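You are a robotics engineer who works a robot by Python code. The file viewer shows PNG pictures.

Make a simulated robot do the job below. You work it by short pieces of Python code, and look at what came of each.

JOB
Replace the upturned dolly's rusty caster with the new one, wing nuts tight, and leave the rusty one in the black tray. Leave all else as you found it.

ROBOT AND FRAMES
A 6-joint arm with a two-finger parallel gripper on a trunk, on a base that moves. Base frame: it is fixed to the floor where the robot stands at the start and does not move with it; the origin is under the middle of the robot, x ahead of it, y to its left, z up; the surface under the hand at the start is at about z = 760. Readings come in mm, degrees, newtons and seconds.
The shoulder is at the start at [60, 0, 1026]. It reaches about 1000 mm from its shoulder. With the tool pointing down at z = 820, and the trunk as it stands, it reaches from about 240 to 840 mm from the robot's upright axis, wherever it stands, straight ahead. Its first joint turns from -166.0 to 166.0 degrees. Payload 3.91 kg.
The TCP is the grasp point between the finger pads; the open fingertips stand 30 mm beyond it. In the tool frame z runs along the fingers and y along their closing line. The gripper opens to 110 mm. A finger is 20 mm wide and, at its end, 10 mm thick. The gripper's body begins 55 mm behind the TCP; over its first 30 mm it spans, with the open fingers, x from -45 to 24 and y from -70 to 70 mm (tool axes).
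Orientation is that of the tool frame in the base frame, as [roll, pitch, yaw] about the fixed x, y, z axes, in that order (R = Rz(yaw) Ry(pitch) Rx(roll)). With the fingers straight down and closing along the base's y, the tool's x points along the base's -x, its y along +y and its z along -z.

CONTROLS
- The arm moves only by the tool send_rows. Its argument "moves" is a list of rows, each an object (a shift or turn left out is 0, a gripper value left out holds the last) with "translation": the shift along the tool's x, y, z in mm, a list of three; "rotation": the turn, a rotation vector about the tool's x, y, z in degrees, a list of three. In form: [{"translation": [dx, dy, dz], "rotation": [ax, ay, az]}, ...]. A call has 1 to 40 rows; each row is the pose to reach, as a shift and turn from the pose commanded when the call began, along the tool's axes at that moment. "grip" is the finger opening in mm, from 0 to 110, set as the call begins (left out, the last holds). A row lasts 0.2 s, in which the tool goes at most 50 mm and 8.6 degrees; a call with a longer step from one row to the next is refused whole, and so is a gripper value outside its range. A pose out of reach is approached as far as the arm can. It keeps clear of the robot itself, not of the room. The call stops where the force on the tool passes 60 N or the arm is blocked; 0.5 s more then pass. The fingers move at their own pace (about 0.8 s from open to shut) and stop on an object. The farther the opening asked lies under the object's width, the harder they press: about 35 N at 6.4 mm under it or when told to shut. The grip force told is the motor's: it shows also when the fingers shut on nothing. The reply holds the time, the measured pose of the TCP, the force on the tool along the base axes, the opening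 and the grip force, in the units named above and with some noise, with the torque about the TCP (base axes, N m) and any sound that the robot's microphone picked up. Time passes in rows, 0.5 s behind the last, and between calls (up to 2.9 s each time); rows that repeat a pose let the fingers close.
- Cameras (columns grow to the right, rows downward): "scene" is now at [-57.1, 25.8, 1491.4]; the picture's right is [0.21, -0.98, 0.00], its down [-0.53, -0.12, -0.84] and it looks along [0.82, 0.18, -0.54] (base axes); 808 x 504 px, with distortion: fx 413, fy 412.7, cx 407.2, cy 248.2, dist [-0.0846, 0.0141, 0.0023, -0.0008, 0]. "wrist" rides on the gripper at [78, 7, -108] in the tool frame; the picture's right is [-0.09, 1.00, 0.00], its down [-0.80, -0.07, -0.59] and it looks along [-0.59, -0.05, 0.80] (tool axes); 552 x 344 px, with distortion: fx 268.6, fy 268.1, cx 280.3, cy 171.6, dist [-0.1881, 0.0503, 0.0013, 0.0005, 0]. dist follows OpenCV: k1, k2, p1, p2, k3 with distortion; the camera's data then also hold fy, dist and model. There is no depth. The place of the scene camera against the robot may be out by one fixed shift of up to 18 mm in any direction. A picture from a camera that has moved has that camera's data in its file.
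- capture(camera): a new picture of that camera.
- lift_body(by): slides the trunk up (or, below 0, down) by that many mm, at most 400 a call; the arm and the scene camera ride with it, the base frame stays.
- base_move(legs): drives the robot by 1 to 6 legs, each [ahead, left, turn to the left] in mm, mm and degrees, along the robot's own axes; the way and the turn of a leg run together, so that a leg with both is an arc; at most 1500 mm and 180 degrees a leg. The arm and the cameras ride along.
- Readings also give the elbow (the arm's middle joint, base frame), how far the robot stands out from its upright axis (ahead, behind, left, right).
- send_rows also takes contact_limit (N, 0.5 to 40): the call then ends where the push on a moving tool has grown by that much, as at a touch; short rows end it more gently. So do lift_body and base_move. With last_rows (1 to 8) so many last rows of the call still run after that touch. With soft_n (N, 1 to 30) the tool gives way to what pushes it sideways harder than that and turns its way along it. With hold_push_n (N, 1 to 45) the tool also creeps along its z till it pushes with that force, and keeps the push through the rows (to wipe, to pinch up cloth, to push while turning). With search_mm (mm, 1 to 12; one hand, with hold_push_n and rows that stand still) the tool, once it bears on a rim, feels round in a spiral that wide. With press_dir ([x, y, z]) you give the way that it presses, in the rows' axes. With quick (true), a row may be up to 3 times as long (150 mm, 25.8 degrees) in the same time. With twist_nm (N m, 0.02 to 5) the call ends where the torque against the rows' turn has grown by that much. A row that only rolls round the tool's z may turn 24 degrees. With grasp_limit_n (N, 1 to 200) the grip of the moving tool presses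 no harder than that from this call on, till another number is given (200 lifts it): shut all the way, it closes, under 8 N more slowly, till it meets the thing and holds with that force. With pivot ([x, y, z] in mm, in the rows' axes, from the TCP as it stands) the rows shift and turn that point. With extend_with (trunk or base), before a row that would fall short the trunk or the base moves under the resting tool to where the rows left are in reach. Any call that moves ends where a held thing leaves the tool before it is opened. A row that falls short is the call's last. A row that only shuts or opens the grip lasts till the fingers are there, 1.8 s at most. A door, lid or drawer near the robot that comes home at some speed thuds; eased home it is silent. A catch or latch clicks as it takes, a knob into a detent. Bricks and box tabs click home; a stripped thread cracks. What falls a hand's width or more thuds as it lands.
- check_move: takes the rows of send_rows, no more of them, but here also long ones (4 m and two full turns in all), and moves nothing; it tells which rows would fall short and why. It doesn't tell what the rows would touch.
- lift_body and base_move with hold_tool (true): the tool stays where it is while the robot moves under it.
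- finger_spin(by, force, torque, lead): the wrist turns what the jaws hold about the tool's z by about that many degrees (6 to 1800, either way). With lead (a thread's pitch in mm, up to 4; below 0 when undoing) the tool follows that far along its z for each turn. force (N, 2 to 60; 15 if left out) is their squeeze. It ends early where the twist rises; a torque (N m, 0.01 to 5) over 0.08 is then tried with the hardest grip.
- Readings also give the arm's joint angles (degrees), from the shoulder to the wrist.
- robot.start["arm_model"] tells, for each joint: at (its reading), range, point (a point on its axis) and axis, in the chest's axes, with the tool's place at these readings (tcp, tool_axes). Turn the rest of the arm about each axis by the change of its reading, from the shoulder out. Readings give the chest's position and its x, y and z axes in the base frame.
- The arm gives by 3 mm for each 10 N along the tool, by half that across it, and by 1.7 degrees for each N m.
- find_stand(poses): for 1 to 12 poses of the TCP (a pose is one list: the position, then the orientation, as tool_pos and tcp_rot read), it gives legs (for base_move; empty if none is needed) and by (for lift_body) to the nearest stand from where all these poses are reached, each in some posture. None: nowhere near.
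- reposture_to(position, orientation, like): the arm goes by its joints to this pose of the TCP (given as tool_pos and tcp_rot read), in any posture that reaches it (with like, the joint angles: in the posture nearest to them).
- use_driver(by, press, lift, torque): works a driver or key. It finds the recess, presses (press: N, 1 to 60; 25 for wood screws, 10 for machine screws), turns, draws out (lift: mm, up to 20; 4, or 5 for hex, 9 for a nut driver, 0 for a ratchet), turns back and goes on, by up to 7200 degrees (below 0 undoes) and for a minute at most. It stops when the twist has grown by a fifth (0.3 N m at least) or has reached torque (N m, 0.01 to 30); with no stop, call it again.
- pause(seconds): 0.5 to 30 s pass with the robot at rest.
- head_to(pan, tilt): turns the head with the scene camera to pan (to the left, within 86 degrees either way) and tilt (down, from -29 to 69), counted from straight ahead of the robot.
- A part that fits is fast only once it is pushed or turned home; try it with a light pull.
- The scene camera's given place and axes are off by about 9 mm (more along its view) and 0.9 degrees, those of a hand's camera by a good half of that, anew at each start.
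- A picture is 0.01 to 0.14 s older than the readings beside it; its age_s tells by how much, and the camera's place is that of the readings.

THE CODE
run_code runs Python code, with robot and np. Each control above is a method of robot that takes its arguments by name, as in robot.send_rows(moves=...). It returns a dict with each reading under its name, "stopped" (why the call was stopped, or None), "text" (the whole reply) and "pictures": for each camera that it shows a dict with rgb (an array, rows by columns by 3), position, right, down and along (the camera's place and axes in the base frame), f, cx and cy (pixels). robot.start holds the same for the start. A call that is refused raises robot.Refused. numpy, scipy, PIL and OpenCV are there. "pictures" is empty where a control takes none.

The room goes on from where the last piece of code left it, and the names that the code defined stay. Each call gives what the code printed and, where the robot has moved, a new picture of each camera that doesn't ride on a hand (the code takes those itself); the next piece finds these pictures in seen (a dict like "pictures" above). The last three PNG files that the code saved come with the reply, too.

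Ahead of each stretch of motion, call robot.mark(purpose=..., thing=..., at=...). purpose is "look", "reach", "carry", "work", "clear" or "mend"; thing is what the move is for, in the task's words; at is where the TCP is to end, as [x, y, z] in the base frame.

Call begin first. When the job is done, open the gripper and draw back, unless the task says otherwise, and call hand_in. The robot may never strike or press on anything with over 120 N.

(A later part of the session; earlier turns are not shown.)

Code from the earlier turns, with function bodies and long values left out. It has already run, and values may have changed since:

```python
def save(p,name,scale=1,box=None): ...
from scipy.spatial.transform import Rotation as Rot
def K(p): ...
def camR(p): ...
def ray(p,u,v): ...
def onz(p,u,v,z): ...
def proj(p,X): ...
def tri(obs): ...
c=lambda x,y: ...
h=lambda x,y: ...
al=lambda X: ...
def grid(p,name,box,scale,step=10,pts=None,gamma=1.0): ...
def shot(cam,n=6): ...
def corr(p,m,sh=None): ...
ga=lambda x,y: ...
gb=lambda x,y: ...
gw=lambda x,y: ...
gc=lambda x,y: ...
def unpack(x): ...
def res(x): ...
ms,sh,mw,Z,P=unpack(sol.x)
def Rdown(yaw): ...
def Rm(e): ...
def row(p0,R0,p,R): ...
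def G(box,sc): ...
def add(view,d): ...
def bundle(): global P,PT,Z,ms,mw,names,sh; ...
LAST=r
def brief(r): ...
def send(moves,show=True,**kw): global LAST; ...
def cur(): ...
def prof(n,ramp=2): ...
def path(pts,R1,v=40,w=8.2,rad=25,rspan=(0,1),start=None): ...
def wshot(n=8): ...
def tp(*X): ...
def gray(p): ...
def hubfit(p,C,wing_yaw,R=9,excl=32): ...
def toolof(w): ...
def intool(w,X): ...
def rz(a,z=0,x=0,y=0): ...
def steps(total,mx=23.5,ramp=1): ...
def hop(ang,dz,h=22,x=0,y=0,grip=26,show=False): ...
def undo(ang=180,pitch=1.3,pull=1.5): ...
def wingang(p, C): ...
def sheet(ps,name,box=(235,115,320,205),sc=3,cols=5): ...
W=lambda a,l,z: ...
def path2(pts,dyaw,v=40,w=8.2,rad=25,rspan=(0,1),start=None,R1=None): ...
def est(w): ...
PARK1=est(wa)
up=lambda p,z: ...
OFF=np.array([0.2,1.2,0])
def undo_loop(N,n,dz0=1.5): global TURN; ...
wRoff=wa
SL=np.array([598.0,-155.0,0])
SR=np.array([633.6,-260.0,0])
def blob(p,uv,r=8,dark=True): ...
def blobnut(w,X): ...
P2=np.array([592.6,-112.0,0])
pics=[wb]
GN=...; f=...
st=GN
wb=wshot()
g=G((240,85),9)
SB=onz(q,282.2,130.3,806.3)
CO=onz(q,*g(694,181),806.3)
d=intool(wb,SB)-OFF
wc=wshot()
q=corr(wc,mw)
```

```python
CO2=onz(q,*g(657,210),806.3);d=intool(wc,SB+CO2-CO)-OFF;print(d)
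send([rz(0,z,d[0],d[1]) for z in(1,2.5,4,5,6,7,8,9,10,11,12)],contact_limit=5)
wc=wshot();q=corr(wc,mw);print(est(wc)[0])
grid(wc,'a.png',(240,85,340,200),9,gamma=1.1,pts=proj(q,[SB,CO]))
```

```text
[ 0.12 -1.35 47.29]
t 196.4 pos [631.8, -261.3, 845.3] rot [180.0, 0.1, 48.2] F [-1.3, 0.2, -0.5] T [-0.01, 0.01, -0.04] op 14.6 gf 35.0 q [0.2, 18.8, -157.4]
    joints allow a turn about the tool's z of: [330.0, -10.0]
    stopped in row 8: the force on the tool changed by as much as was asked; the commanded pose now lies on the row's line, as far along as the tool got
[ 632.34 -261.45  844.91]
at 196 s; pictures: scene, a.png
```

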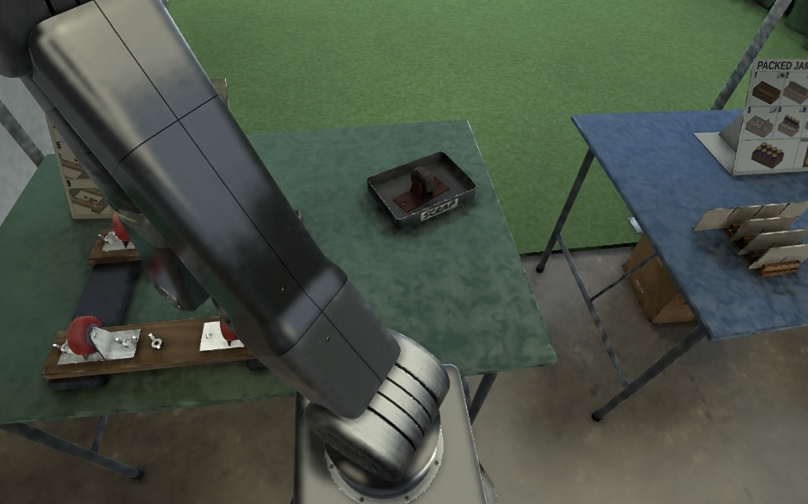

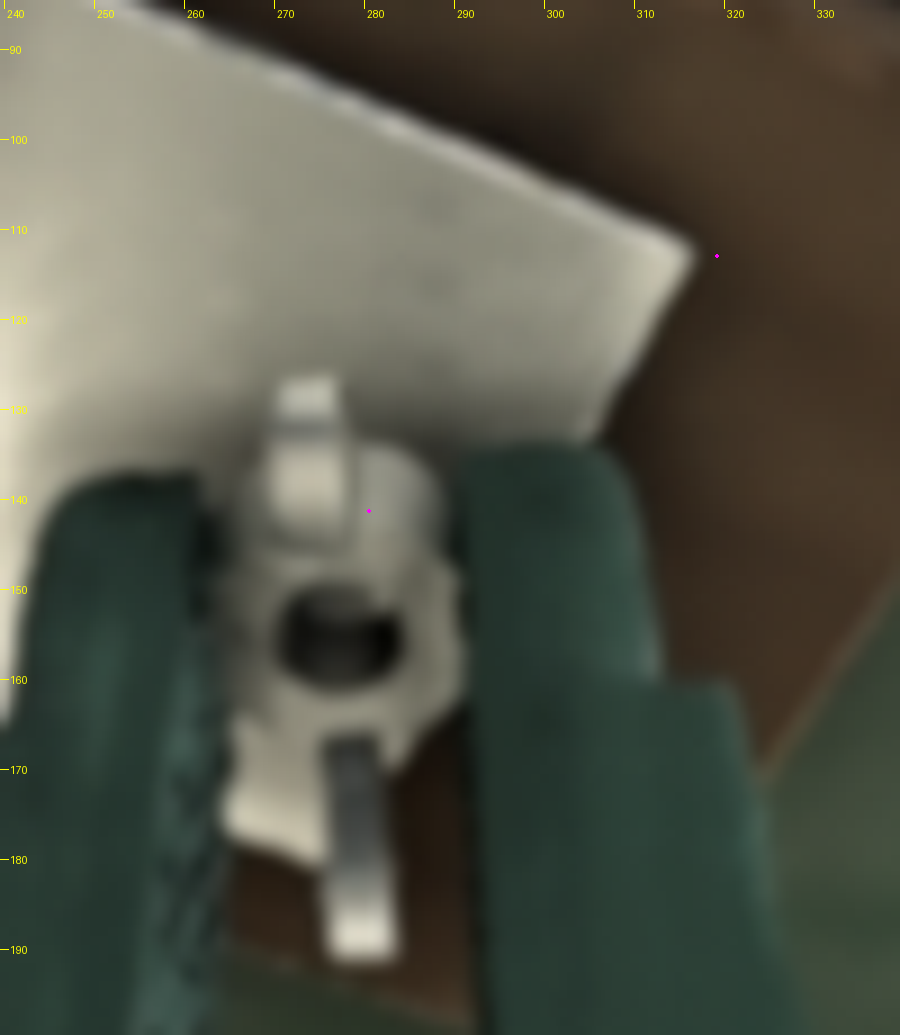

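```python
robot.mark(purpose='work',thing='right wing nut',at=[633,-261,839])
send([rz(0,1.5)]+[rz(310*k,1.5+1.1*k) for k in steps(310,20,2)],twist_nm=.35)
pics=[wshot(4)]
if not LAST['stopped']:
    send([rz(0,-3.5)]*4);pics.append(wshot(4))
TURN=310
sheet(pics,'a.png',sc=6)
```

```text
t 200.6 pos [634.7, -263.0, 842.2] rot [179.7, -0.4, 98.0] F [2.9, -2.3, 4.4] T [-0.1, -0.09, 0.02] op 14.6 gf 34.3 q [-0.6, 17.7, 153.5]
    joints allow a turn about the tool's z of: [20.0, -320.0]
t 201.4 pos [634.8, -263.0, 842.3] rot [179.7, -0.4, 98.1] F [-0.1, -3.0, -9.2] T [-0.12, -0.02, 0.01] op 14.6 gf 35.0 q [-0.3, 17.9, 153.1]
    mean force: [0.22, -2.77, -8.34]
    joints allow a turn about the tool's z of: [20.0, -320.0]
at 201 s; pictures: scene, a.png
```

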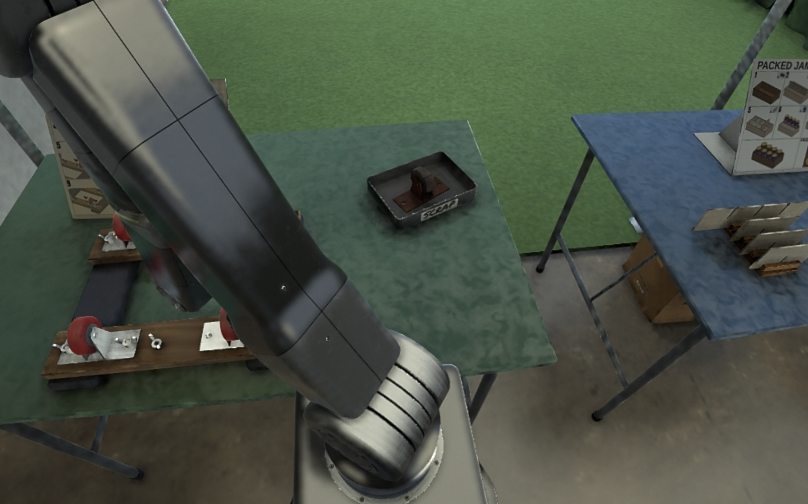

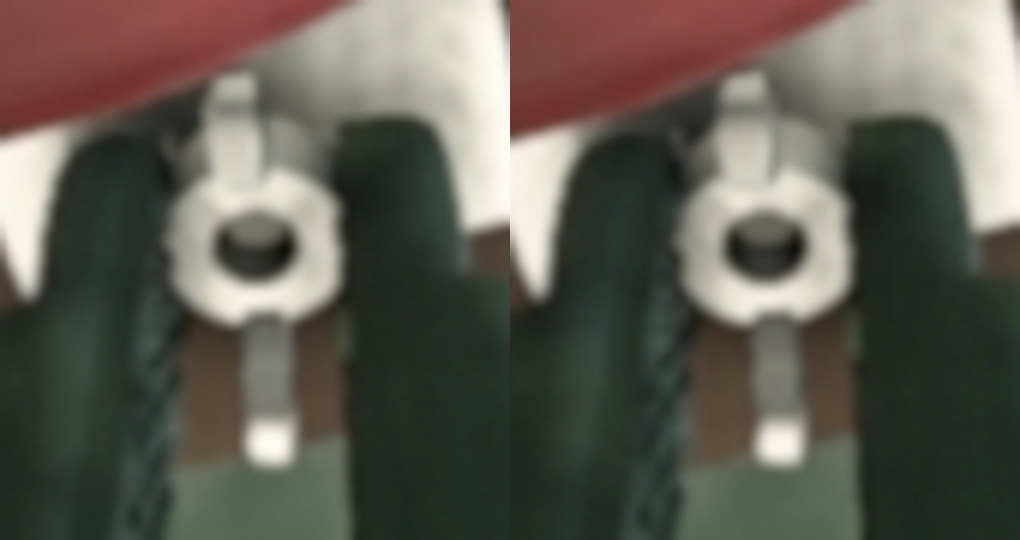

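```python
def doup(ang=180,pitch=1.25,tw=.25,mx=23.5):
    return send([rz(0)]+[rz(ang*k,z=pitch*ang/360*k) for k in steps(ang,mx)],grip=0,twist_nm=tw)
def do_loop(n,dz0=0):
    global TURN
    pics=[]
    for i in range(n):
        F=np.array(LAST['ft_force']);dxy=cur()[1].T@(F*[1,1,0])*.06
        hop(-180,dz0 if i==0 else 0,x=dxy[0],y=dxy[1])
        pics.append(wshot(3))
        if LAST['stopped'] or np.linalg.norm(LAST['ft_force'])>4: brief(LAST);print('CHECK');break
        doup();TURN+=180;pics.append(wshot(3))
        if LAST['stopped'] or np.linalg.norm(LAST['ft_force'])>12 or abs(LAST['torque'][2])>.15 or abs(LAST['opening']-14.8)>1.2: print('look');break
    print(TURN);sheet(pics,'a.png',cols=6);return pics
pics=do_loop(6,2.3)
```

```text
t 208.0 pos [634.5, -258.5, 843.2] rot [179.6, -0.7, 98.1] F [0.3, 5.6, 4.3] T [0.17, 0.05, 0.05] op 14.9 gf 34.5 q [0.1, 17.7, 152.7]
    joints allow a turn about the tool's z of: [20.0, -320.0]
t 214.3 pos [634.3, -261.2, 841.5] rot [179.7, -0.1, 98.2] F [1.8, 4.0, 1.3] T [0.04, 0.0, 0.04] op 14.7 gf 34.9 q [-0.6, 17.7, 153.5]
    joints allow a turn about the tool's z of: [20.0, -320.0]
t 220.2 pos [633.5, -260.7, 840.6] rot [179.9, -0.2, 98.2] F [-2.9, 2.9, -0.9] T [-0.05, 0.01, 0.05] op 15.0 gf 35.1 q [0.1, 17.8, 152.8]
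    joints allow a turn about the tool's z of: [20.0, -320.0]
t 226.6 pos [632.6, -261.9, 840.8] rot [179.9, 0.0, 98.0] F [-1.5, 0.7, 0.2] T [0.05, 0.0, 0.05] op 14.9 gf 34.8 q [-0.4, 17.7, 153.4]
    joints allow a turn about the tool's z of: [20.0, -320.0]
t 232.7 pos [632.5, -261.6, 840.9] rot [179.9, -0.1, 98.1] F [-0.4, -0.5, 4.7] T [0.02, 0.01, 0.03] op 14.7 gf 35.5 q [0.1, 17.8, 152.8]
    joints allow a turn about the tool's z of: [20.0, -320.0]
t 239.3 pos [633.5, -259.8, 839.5] rot [180.0, -0.2, 98.1] F [-2.4, 2.9, 0.5] T [-0.01, 0.02, 0.01] op 14.9 gf 34.8 q [0.1, 17.4, 152.8]
    joints allow a turn about the tool's z of: [20.0, -320.0]
1390
at 239 s; pictures: scene, a.png
```

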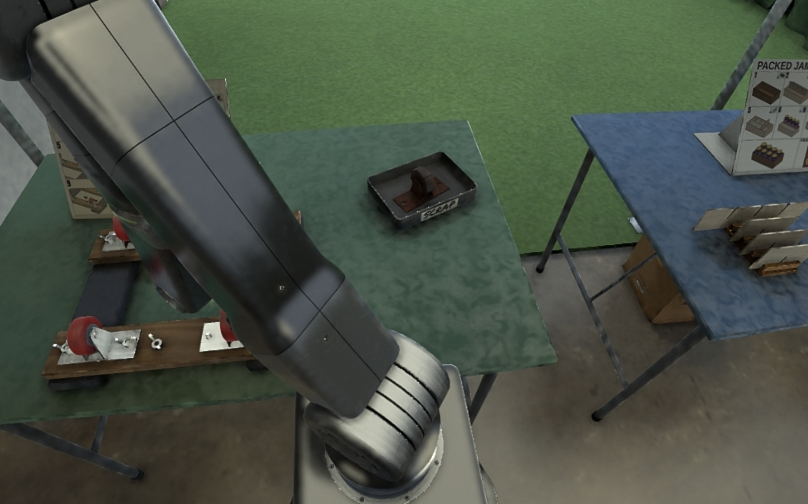

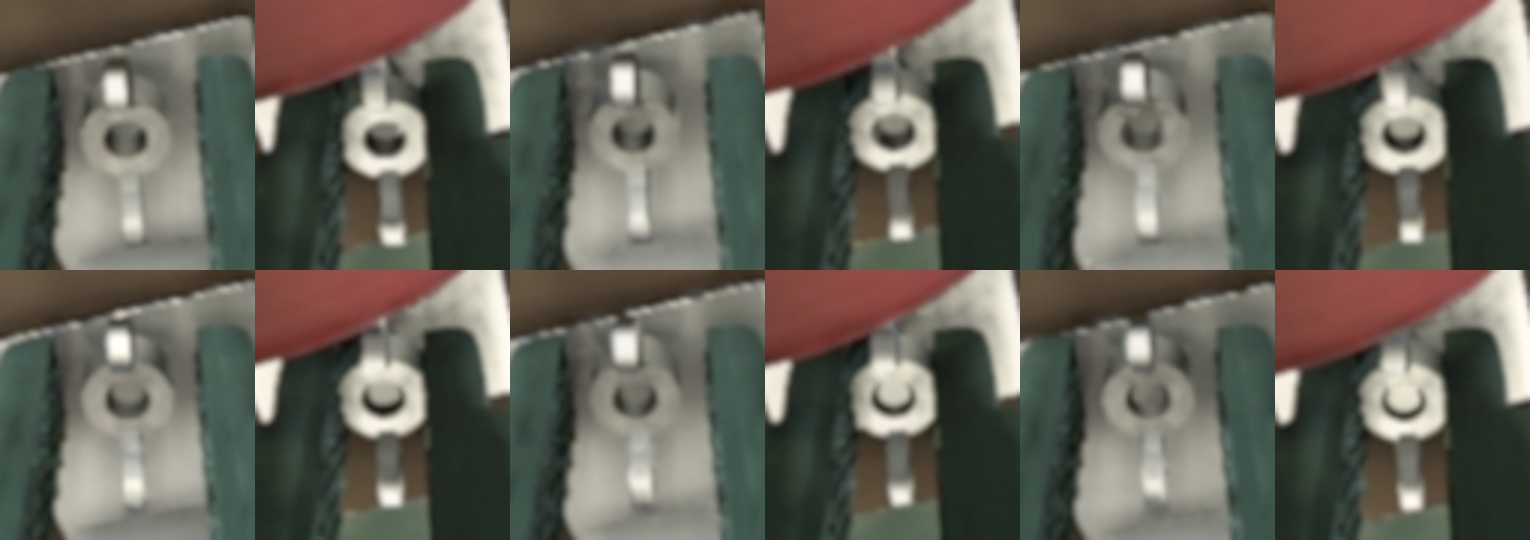

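```python
hop(-180,0)
doup(ang=190,tw=.25,mx=10)
wc=wshot();sheet([wc],'a.png',sc=7)
```

```text
t 244.9 pos [633.8, -260.3, 839.0] rot [179.9, 0.0, -129.0] F [-1.0, 1.1, 1.1] T [0.01, 0.0, -0.2] op 14.7 gf 35.3 q [0.3, 17.6, 19.6]
    joints allow a turn about the tool's z of: [150.0, -190.0]
    stopped in row 8: the torque grew by the amount asked; the commanded pose is now the measured one
at 245 s; pictures: scene, a.png
```

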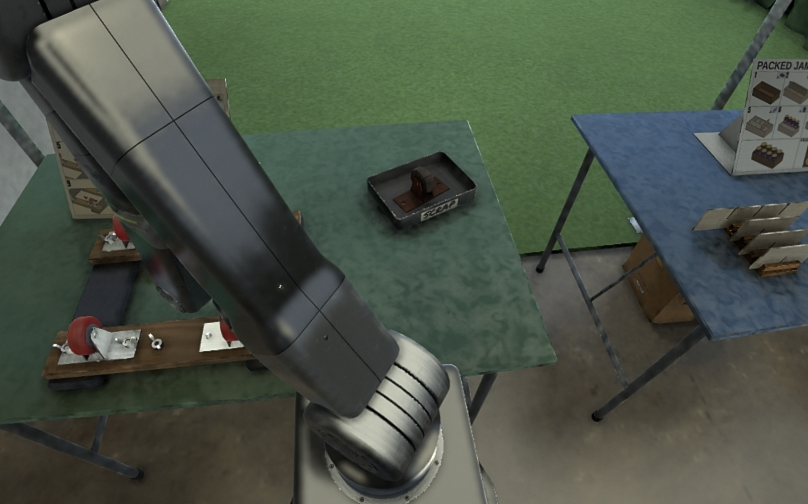

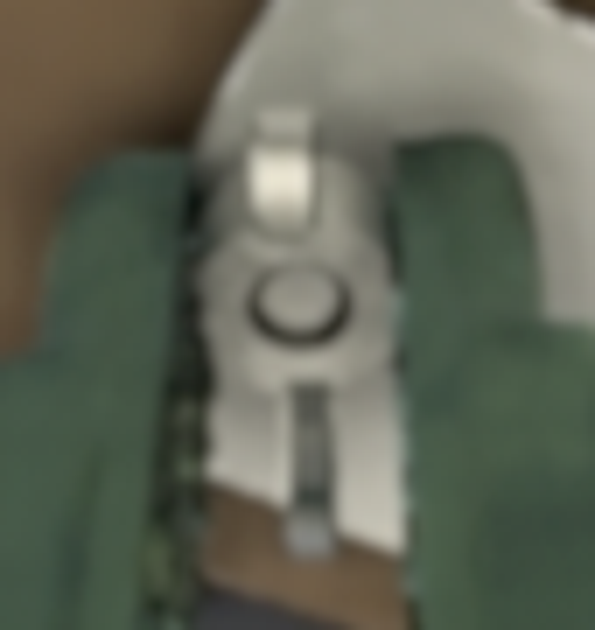

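```python
send([rz(a) for a in(2,4,6,8,10,12)],twist_nm=1.0)
wd=wshot();sheet([wc,wd],'a.png',sc=7)
```

```text
t 246.4 pos [633.1, -261.3, 839.4] rot [-179.9, -0.1, -139.9] F [-0.8, 0.7, 1.0] T [-0.01, 0.02, 0.29] op 15.2 gf 35.3 q [0.3, 17.8, 30.4]
    joints allow a turn about the tool's z of: [140.0, -200.0]
at 246 s; pictures: scene, a.png
```

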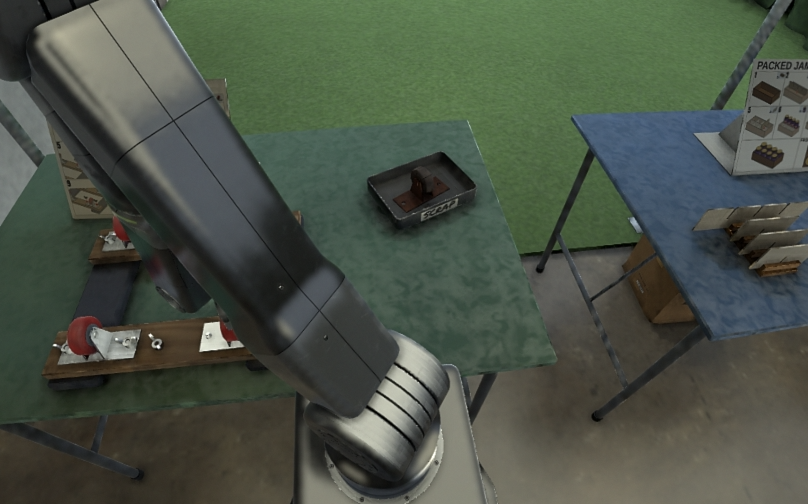

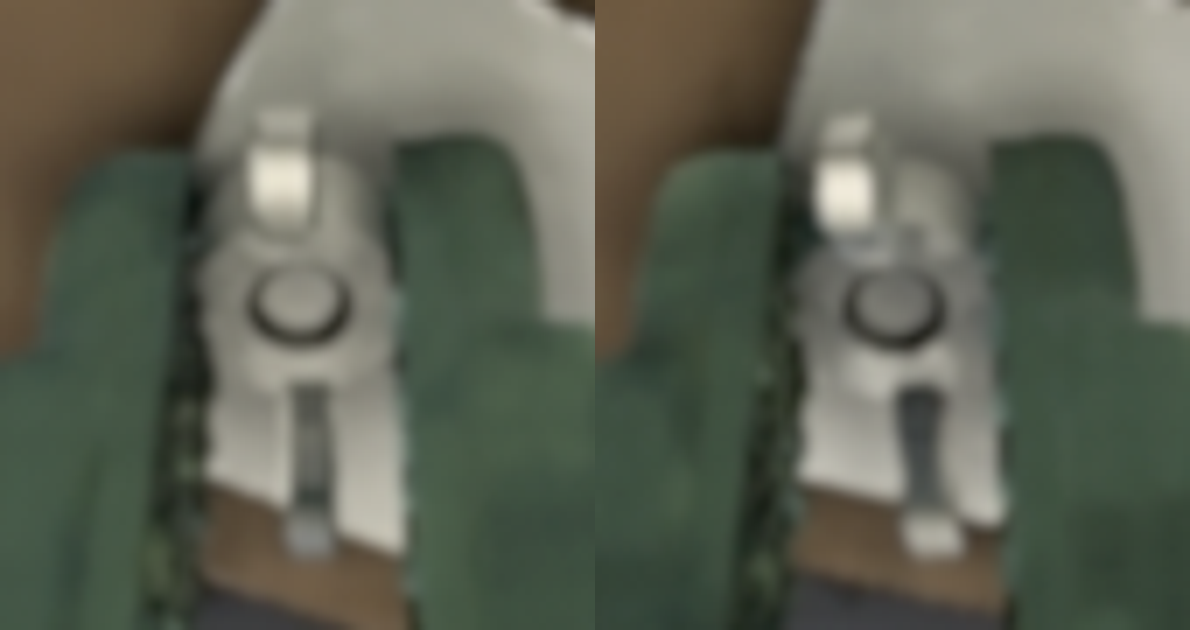

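```python
send([rz(a) for a in [3,6,9,11.5,13.5]+list(np.arange(14.5,28,.9))],twist_nm=.45)
we=wshot();sheet([wc,wd,we],'a.png',sc=6)
```

```text
t 251.0 pos [633.4, -261.0, 839.4] rot [180.0, -0.2, -165.3] F [-0.8, 0.9, 1.2] T [0.01, 0.01, 0.31] op 15.9 gf 35.7 q [0.6, 17.8, 55.6]
    joints allow a turn about the tool's z of: [110.0, -230.0]
    stopped in row 20: the torque grew by the amount asked; the commanded pose is now the measured one
at 251 s; pictures: scene, a.png
```

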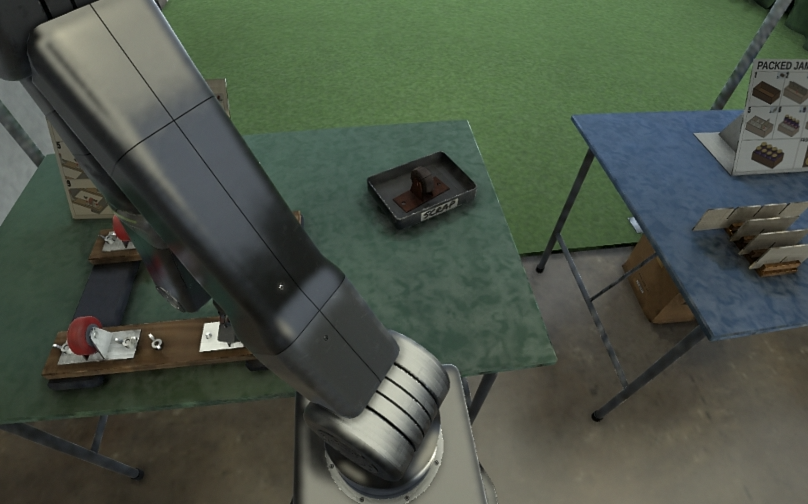

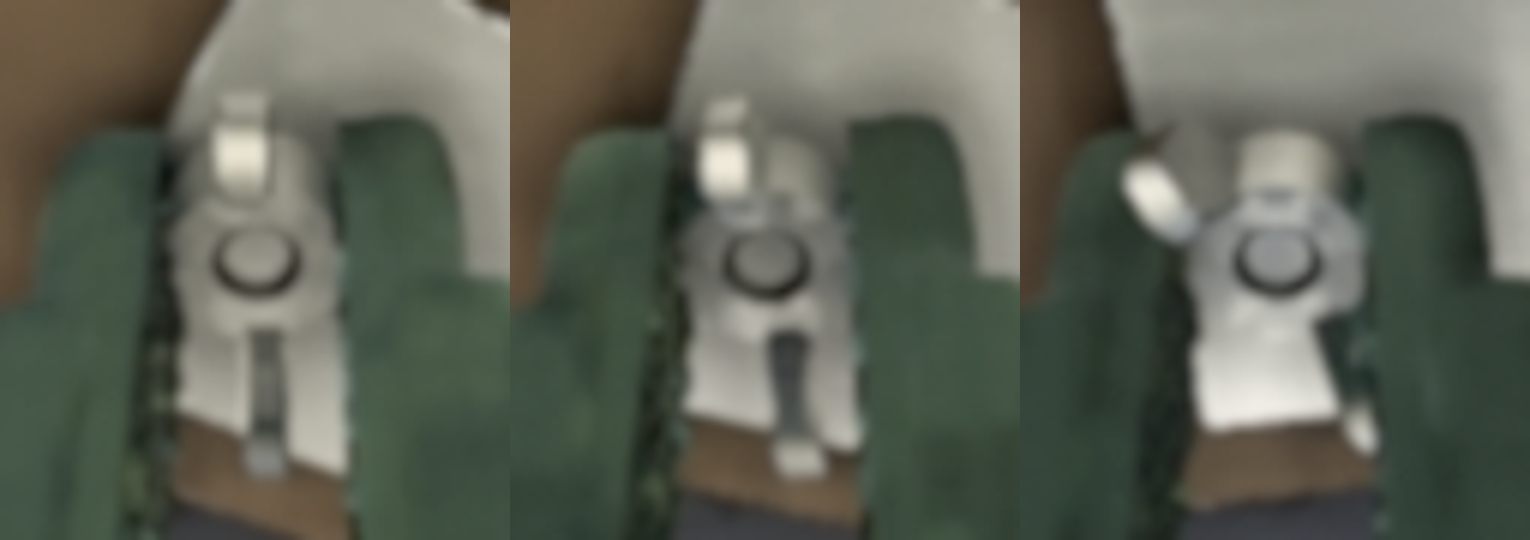

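```python
st=est(we);P1n=up(PARK1[0],0)
robot.mark(purpose='reach',thing='left wing nut',at=[float(P1n[0]),float(P1n[1]),835.5])
rows=[rz(0)]+path2([up(st[0],945),up(SL,945),up(P1n,905),up(P1n,863)],418.3-194.7,v=26,w=17,rad=25,rspan=(.1,.9),start=st)
print(len(rows))
send(rows,grip=29,quick=True)
wb=wshot();f=hubfit(wb,up(P1n,814),58);d=intool(wb,f[0])-OFF;wg=wingang(wb,f[0]);print(f,d,wg)
grid(wb,'c.png',(170,60,380,220),5,gamma=.9,pts=[f[2]])
```

```text
19
t 255.4 pos [564.1, -73.3, 860.4] rot [-179.9, -0.4, 58.0] F [1.1, 0.0, -0.6] T [0.01, 0.03, 0.01] op 28.6 gf 0.1 q [0.0, 37.5, -150.1]
    joints allow a turn about the tool's z of: [320.0, -20.0]
(array([564.37, -75.1 , 814.  ]), np.float64(8.44060182450229), array([278.13, 138.06]), 0.05111657467701986) [-1.9  -0.16 46.88] 0.2727998880364318
at 255 s; pictures: scene, c.png
```

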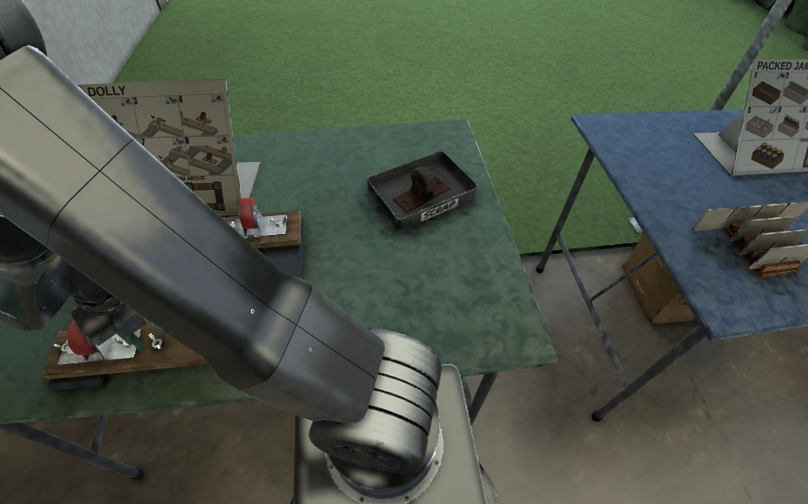

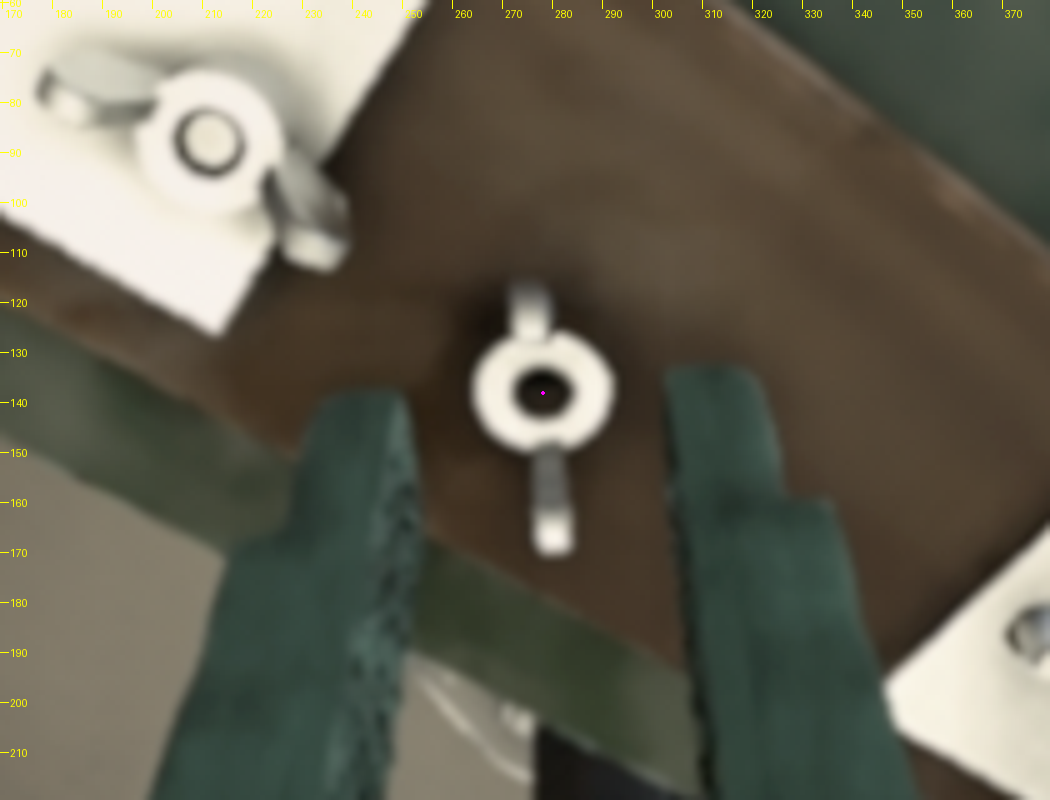

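```python
tilt=Rot.from_matrix(est(wb)[1].T@Rdown(58.0)).as_rotvec(degrees=True);tilt[2]=0;print(tilt)
d2=d-np.cross(np.radians(tilt),[0,0,21.8])
send([{'translation':[float(d2[0]*min(1,2*k)),float(d2[1]*min(1,2*k)),float((d[2]-21.8)*k)],'rotation':[float(v*min(1,2*k)) for v in tilt]} for k in (.18,.36,.54,.72,.88,1)],contact_limit=4)
wb=wshot();f=hubfit(wb,up(P1n,814),58);d=intool(wb,f[0])-OFF;print(f,d)
pics=[wb]
if not LAST['stopped'] and np.hypot(*d[:2])<2.5:
    send([rz(0,0,d[0]*.8,d[1]*.8)]*4,grip=0)
    wc=wshot();pics.append(wc);f=hubfit(wc,up(P1n,814),58);print(f,intool(wc,f[0])-OFF,est(wc)[0]);GN=est(wc)
    if abs(LAST['opening']-14.8)<1:
        robot.mark(purpose='carry',thing='left wing nut',at=[598,-155.5,845])
        send(path2([up(GN[0],866),up(SL+[0,-.7,0],866)],0,v=24,rad=22,start=GN,R1=Rdown(58)))
        wb=wshot();print(est(wb)[0])
        grid(wb,'b.png',(240,70,330,200),9,gamma=1.1,pts=proj(corr(wb,mw),[up(SL,816.5),up(SL,806.3)]))
sheet(pics,'a.png',sc=5)
```

```text
[-0.09 -0.3   0.  ]
t 257.0 pos [564.0, -75.8, 836.6] rot [179.7, 0.3, 57.8] F [-0.1, -0.6, 0.8] T [0.01, -0.01, 0.0] op 28.6 gf 0.0 q [-0.2, 34.8, -149.7]
    joints allow a turn about the tool's z of: [320.0, -20.0]
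(array([564.64, -75.76, 814.  ]), np.float64(8.427148793440415), array([277.57, 155.71]), 0.05938339669699144) [-0.32 -0.05 23.2 ]
t 258.4 pos [564.0, -75.9, 837.0] rot [179.7, 0.3, 57.8] F [-0.6, 0.6, 0.5] T [-0.02, 0.0, 0.02] op 14.6 gf 35.6 q [-0.2, 34.9, -149.7]
    mean force: [0.2, 0.13, -0.16]
    joints allow a turn about the tool's z of: [320.0, -20.0]
(array([564.69, -76.09, 814.  ]), np.float64(8.05970949816401), array([277.72, 155.48]), 0.6237965899273495) [-0.4   0.02 23.55] [563.85 -75.51 837.27]
t 260.2 pos [597.0, -157.2, 865.9] rot [-180.0, -0.1, 57.7] F [-0.7, 0.3, -0.7] T [-0.01, -0.01, -0.02] op 14.6 gf 34.9 q [0.0, 31.5, -155.9]
    joints allow a turn about the tool's z of: [330.0, -10.0]
[ 597.49 -156.52  866.58]
at 260 s; pictures: scene, b.png, a.png
```

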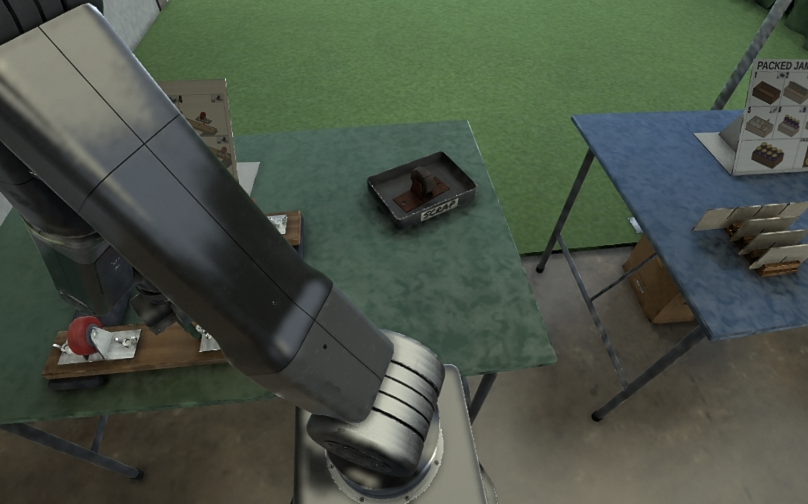

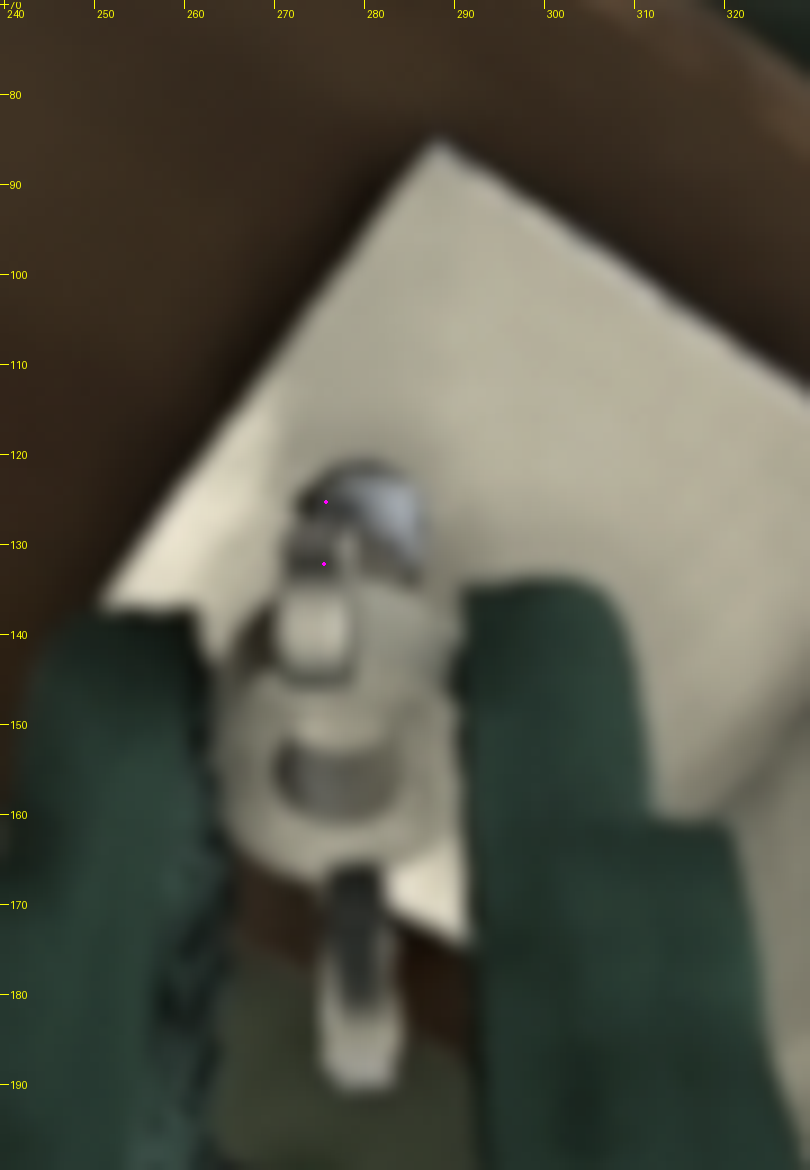

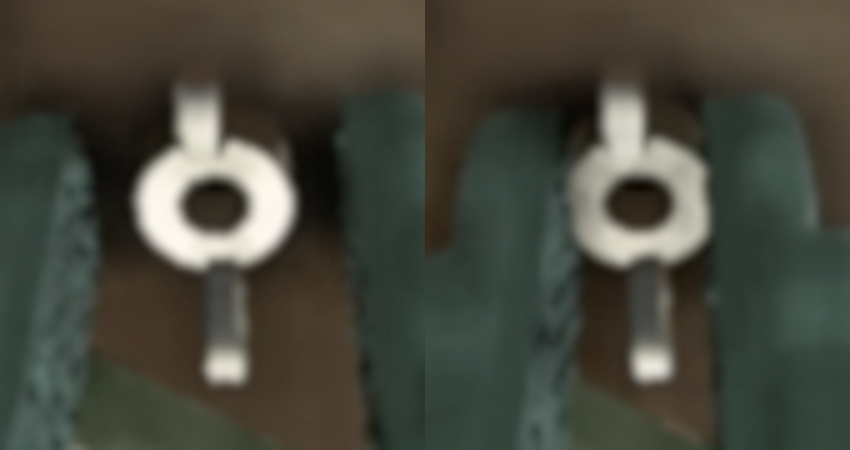

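```python
q=corr(wb,mw);g=G((240,70),9)
SB=onz(q,280.4,127.0,806.3);CO=onz(q,*g(438,137),806.3);d=intool(wb,SB)-OFF;print(SB,d)
send([rz(0,z,d[0]*k,d[1]*k) for z,k in((3,.5),(7,1),(11,1),(13,1))],contact_limit=4)
wc=wshot();q=corr(wc,mw);print(est(wc)[0])
grid(wc,'a.png',(240,70,330,200),9,gamma=1.1,pts=proj(q,[SB,CO]))
```

```text
[ 599.79 -157.95  806.3 ] [-1.07  1.31 60.97]
t 261.5 pos [598.4, -158.0, 852.9] rot [-180.0, -0.1, 57.7] F [-0.7, 0.5, 0.6] T [0.01, 0.01, -0.01] op 14.6 gf 34.9 q [-0.1, 29.0, -156.0]
    joints allow a turn about the tool's z of: [330.0, -10.0]
[ 597.8  -157.44  853.3 ]
at 261 s; pictures: scene, a.png
```

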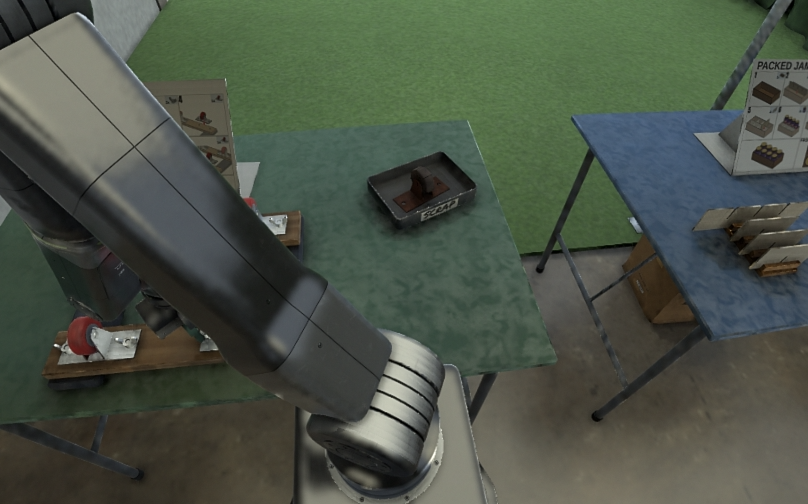

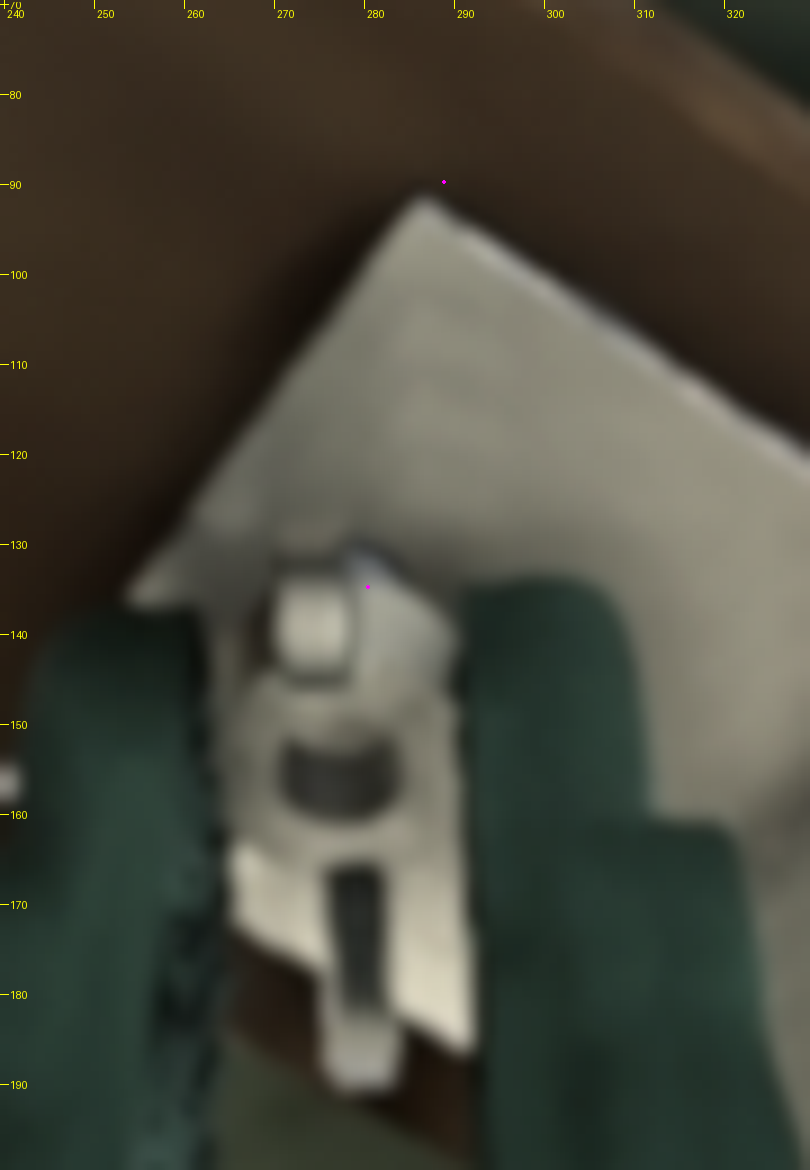

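```python
CO2=onz(q,*g(422,196),806.3);d=intool(wc,SB+CO2-CO)-OFF;print(d)
send([rz(0,z,d[0]*.7,d[1]*.7) for z in(1,2.5,4,5,6,7,8,9,10,11,12)],contact_limit=5)
wc=wshot();q=corr(wc,mw);print(est(wc)[0])
grid(wc,'a.png',(240,85,340,200),8,gamma=1.0)
```

```text
[-0.66  0.02 47.39]
t 263.4 pos [597.5, -157.4, 848.8] rot [179.9, -0.1, 57.7] F [0.0, 0.9, -1.7] T [-0.03, -0.03, 0.03] op 14.6 gf 34.8 q [-0.1, 28.1, -156.0]
    joints allow a turn about the tool's z of: [330.0, -10.0]
    stopped in row 7: the force on the tool changed by as much as was asked; the commanded pose now lies on the row's line, as far along as the tool got
[ 597.41 -157.5   848.38]
at 263 s; pictures: scene, a.png
```

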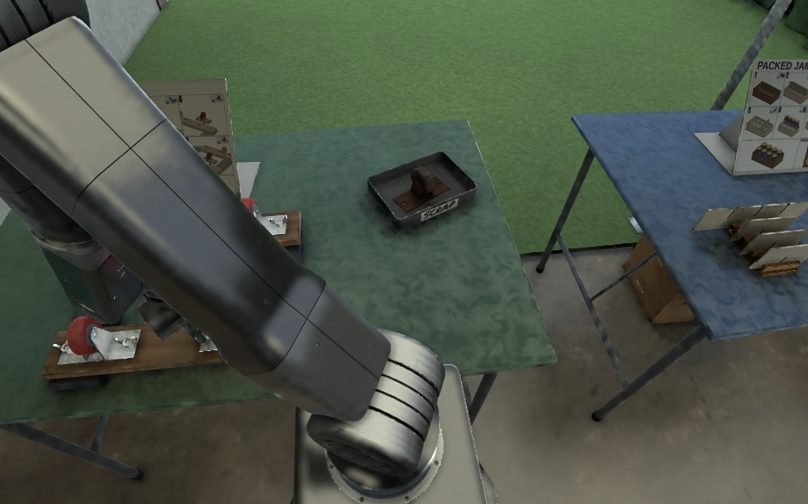

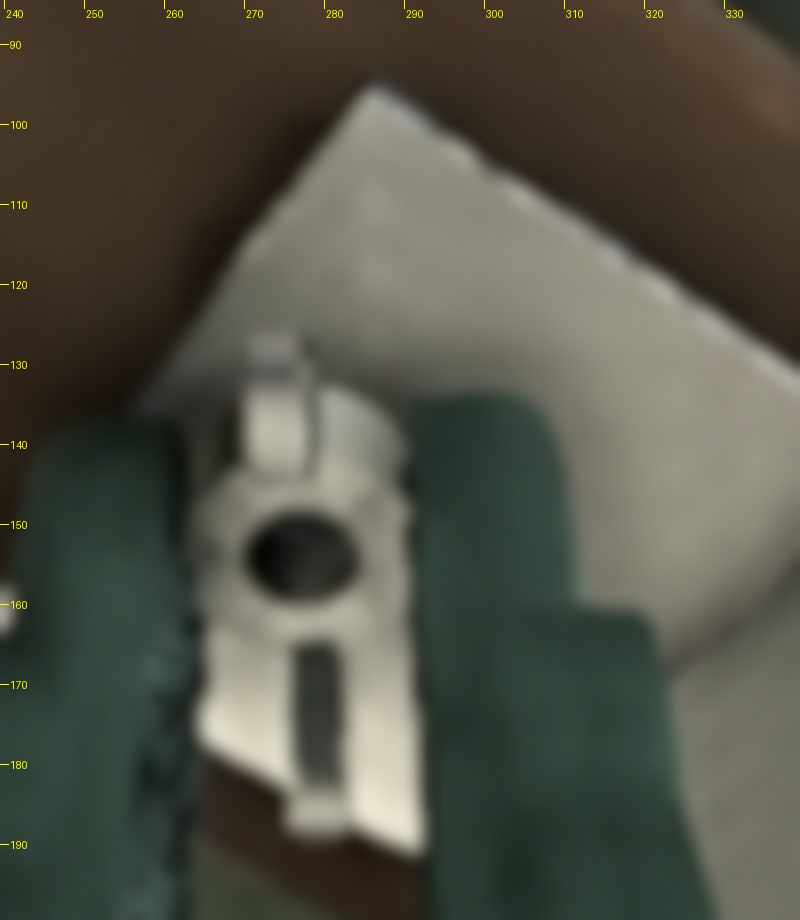

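```python
robot.mark(purpose='work',thing='left wing nut',at=[598,-156,840])
send([rz(0,2.2)]+[rz(310*k,2.2+1.1*k) for k in steps(310,20,2)],twist_nm=.3)
pics=[wshot(4)]
if not LAST['stopped']:
    PULL=max(LAST['ft_force'][2],0)*.3+1.7
    send([rz(0,-PULL)]*4);pics.append(wshot(4));print(PULL)
TURN=310
sheet(pics,'a.png',sc=6)
```

```text
t 267.6 pos [598.5, -157.1, 845.7] rot [179.9, 0.0, 108.0] F [5.7, -2.2, 7.3] T [0.02, -0.16, 0.06] op 14.6 gf 35.1 q [-0.3, 27.8, 154.0]
    joints allow a turn about the tool's z of: [20.0, -320.0]
t 268.4 pos [598.6, -157.0, 845.7] rot [180.0, 0.0, 108.1] F [3.2, -1.7, -3.7] T [0.02, -0.09, -0.01] op 14.6 gf 35.3 q [0.0, 28.1, 153.6]
    mean force: [3.24, -1.8, -3.5]
    joints allow a turn about the tool's z of: [20.0, -320.0]
3.8899999999999997
at 268 s; pictures: scene, a.png
```

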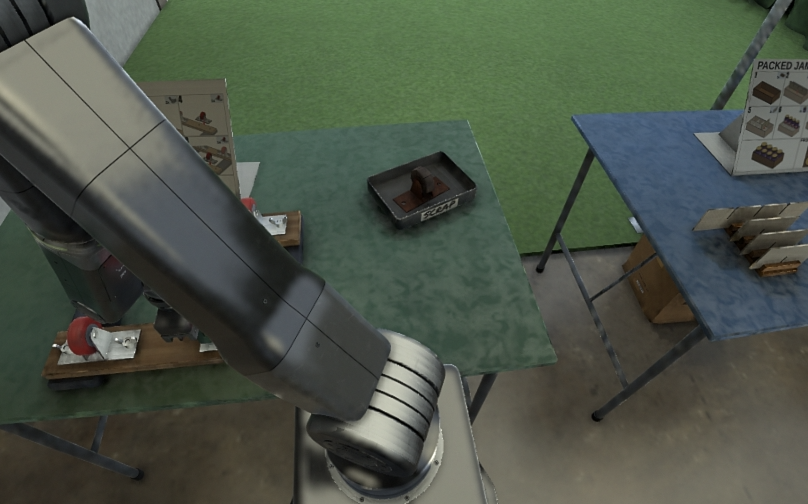

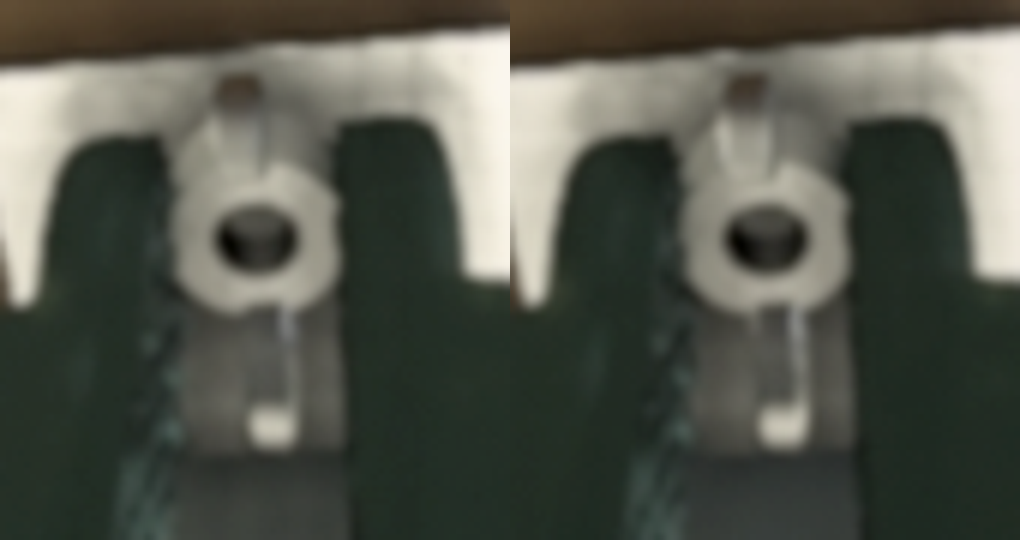

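```python
pics=do_loop(6,2.6)
```

```text
t 275.6 pos [597.1, -155.8, 844.2] rot [-179.9, -0.4, 107.9] F [-2.4, 4.5, -0.2] T [-0.01, 0.02, 0.02] op 14.8 gf 35.3 q [0.6, 27.3, 153.3]
    joints allow a turn about the tool's z of: [20.0, -320.0]
t 281.4 pos [597.7, -155.8, 843.0] rot [-179.8, -0.6, 107.9] F [-0.1, 3.5, -0.6] T [0.12, 0.09, 0.03] op 14.8 gf 34.9 q [0.8, 27.2, 153.0]
    joints allow a turn about the tool's z of: [20.0, -320.0]
t 287.4 pos [597.4, -155.8, 842.7] rot [-180.0, -0.1, 108.0] F [-1.6, 3.1, 0.3] T [-0.04, 0.04, 0.05] op 14.9 gf 34.9 q [0.2, 27.2, 153.7]
    joints allow a turn about the tool's z of: [20.0, -320.0]
t 293.4 pos [597.6, -157.0, 841.0] rot [-180.0, 0.1, 107.8] F [-2.4, -2.2, -0.2] T [0.02, -0.03, 0.06] op 14.9 gf 34.8 q [0.0, 27.3, 154.0]
    joints allow a turn about the tool's z of: [20.0, -320.0]
t 299.5 pos [597.2, -156.3, 841.1] rot [179.9, -0.2, 107.9] F [-1.1, 0.4, 0.3] T [0.04, -0.02, -0.02] op 15.0 gf 35.6 q [0.0, 26.8, 153.9]
    joints allow a turn about the tool's z of: [20.0, -320.0]
t 305.4 pos [597.4, -154.7, 841.2] rot [179.9, -0.3, 108.0] F [-2.6, 2.8, -0.4] T [0.02, -0.02, 0.0] op 14.7 gf 35.4 q [0.1, 26.8, 153.8]
    joints allow a turn about the tool's z of: [20.0, -320.0]
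1390
at 305 s; pictures: scene, a.png
```

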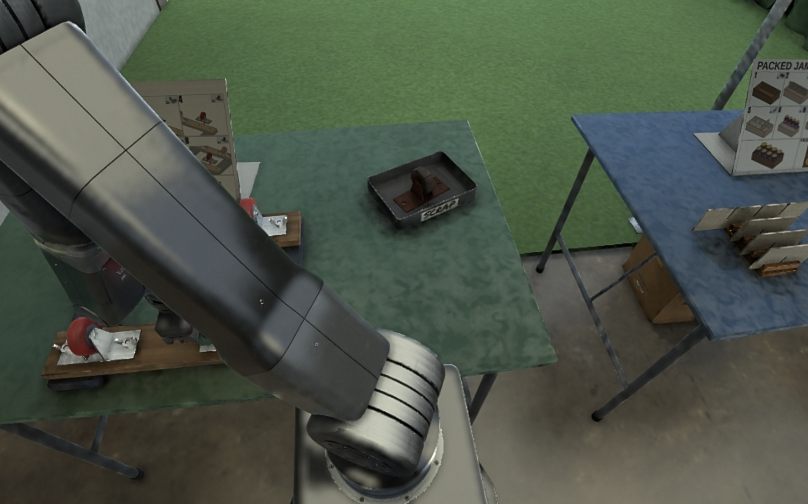

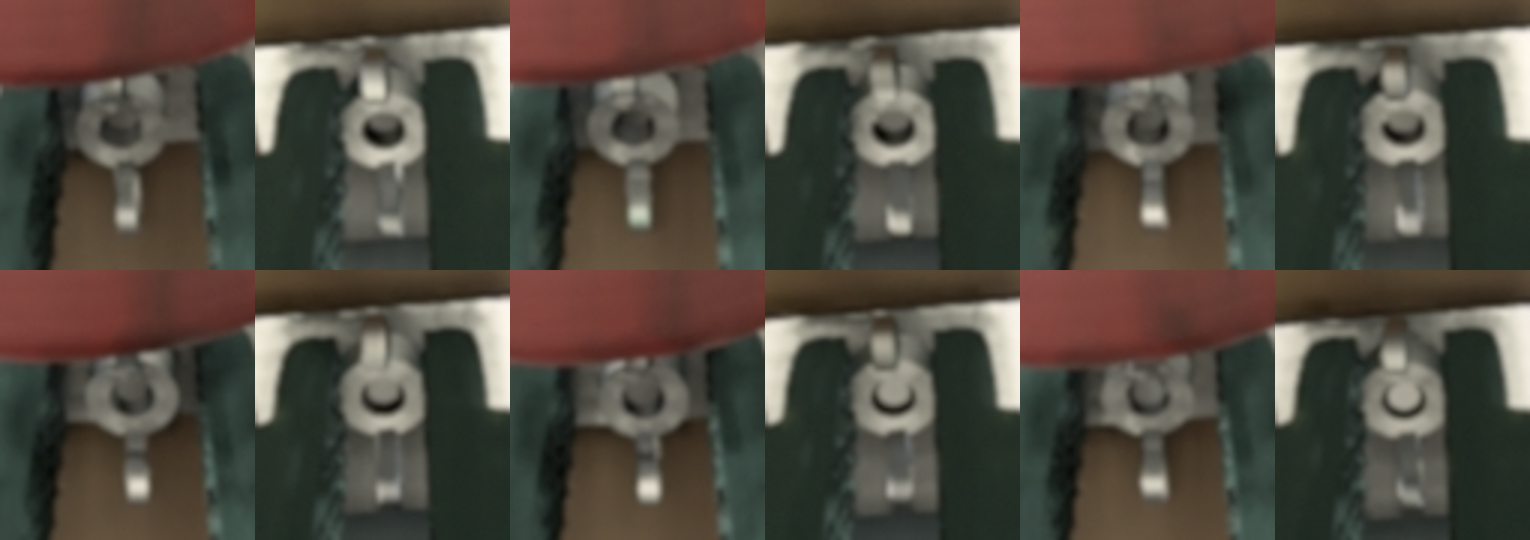

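```python
hop(-180,0)
doup(ang=150,tw=.25,mx=10)
wc=wshot();pics=[wc]
if LAST['stopped'] and 'torque' in str(LAST['stopped']):
    t0=LAST['torque'][2]
    send([rz(a) for a in [3,7,11,15,19,23,26,28.5]+list(np.arange(29.5,42,.9))],twist_nm=float(.78-t0))
    we=wshot();pics.append(we)
sheet(pics,'a.png',sc=6)
```

```text
t 311.1 pos [596.9, -157.8, 842.0] rot [-179.9, -0.3, -119.2] F [0.2, -0.4, 1.7] T [0.0, 0.0, -0.13] op 14.7 gf 34.9 q [0.1, 27.6, 21.0]
    joints allow a turn about the tool's z of: [150.0, -190.0]
    stopped in row 8: the torque grew by the amount asked; the commanded pose is now the measured one
t 316.1 pos [597.2, -157.4, 842.2] rot [-180.0, -0.3, -155.4] F [-0.3, 1.1, 1.9] T [0.05, -0.01, 0.39] op 15.9 gf 35.2 q [0.6, 27.5, 56.6]
    joints allow a turn about the tool's z of: [110.0, -230.0]
    stopped in row 20: the torque grew by the amount asked; the commanded pose is now the measured one
at 316 s; pictures: scene, a.png
```

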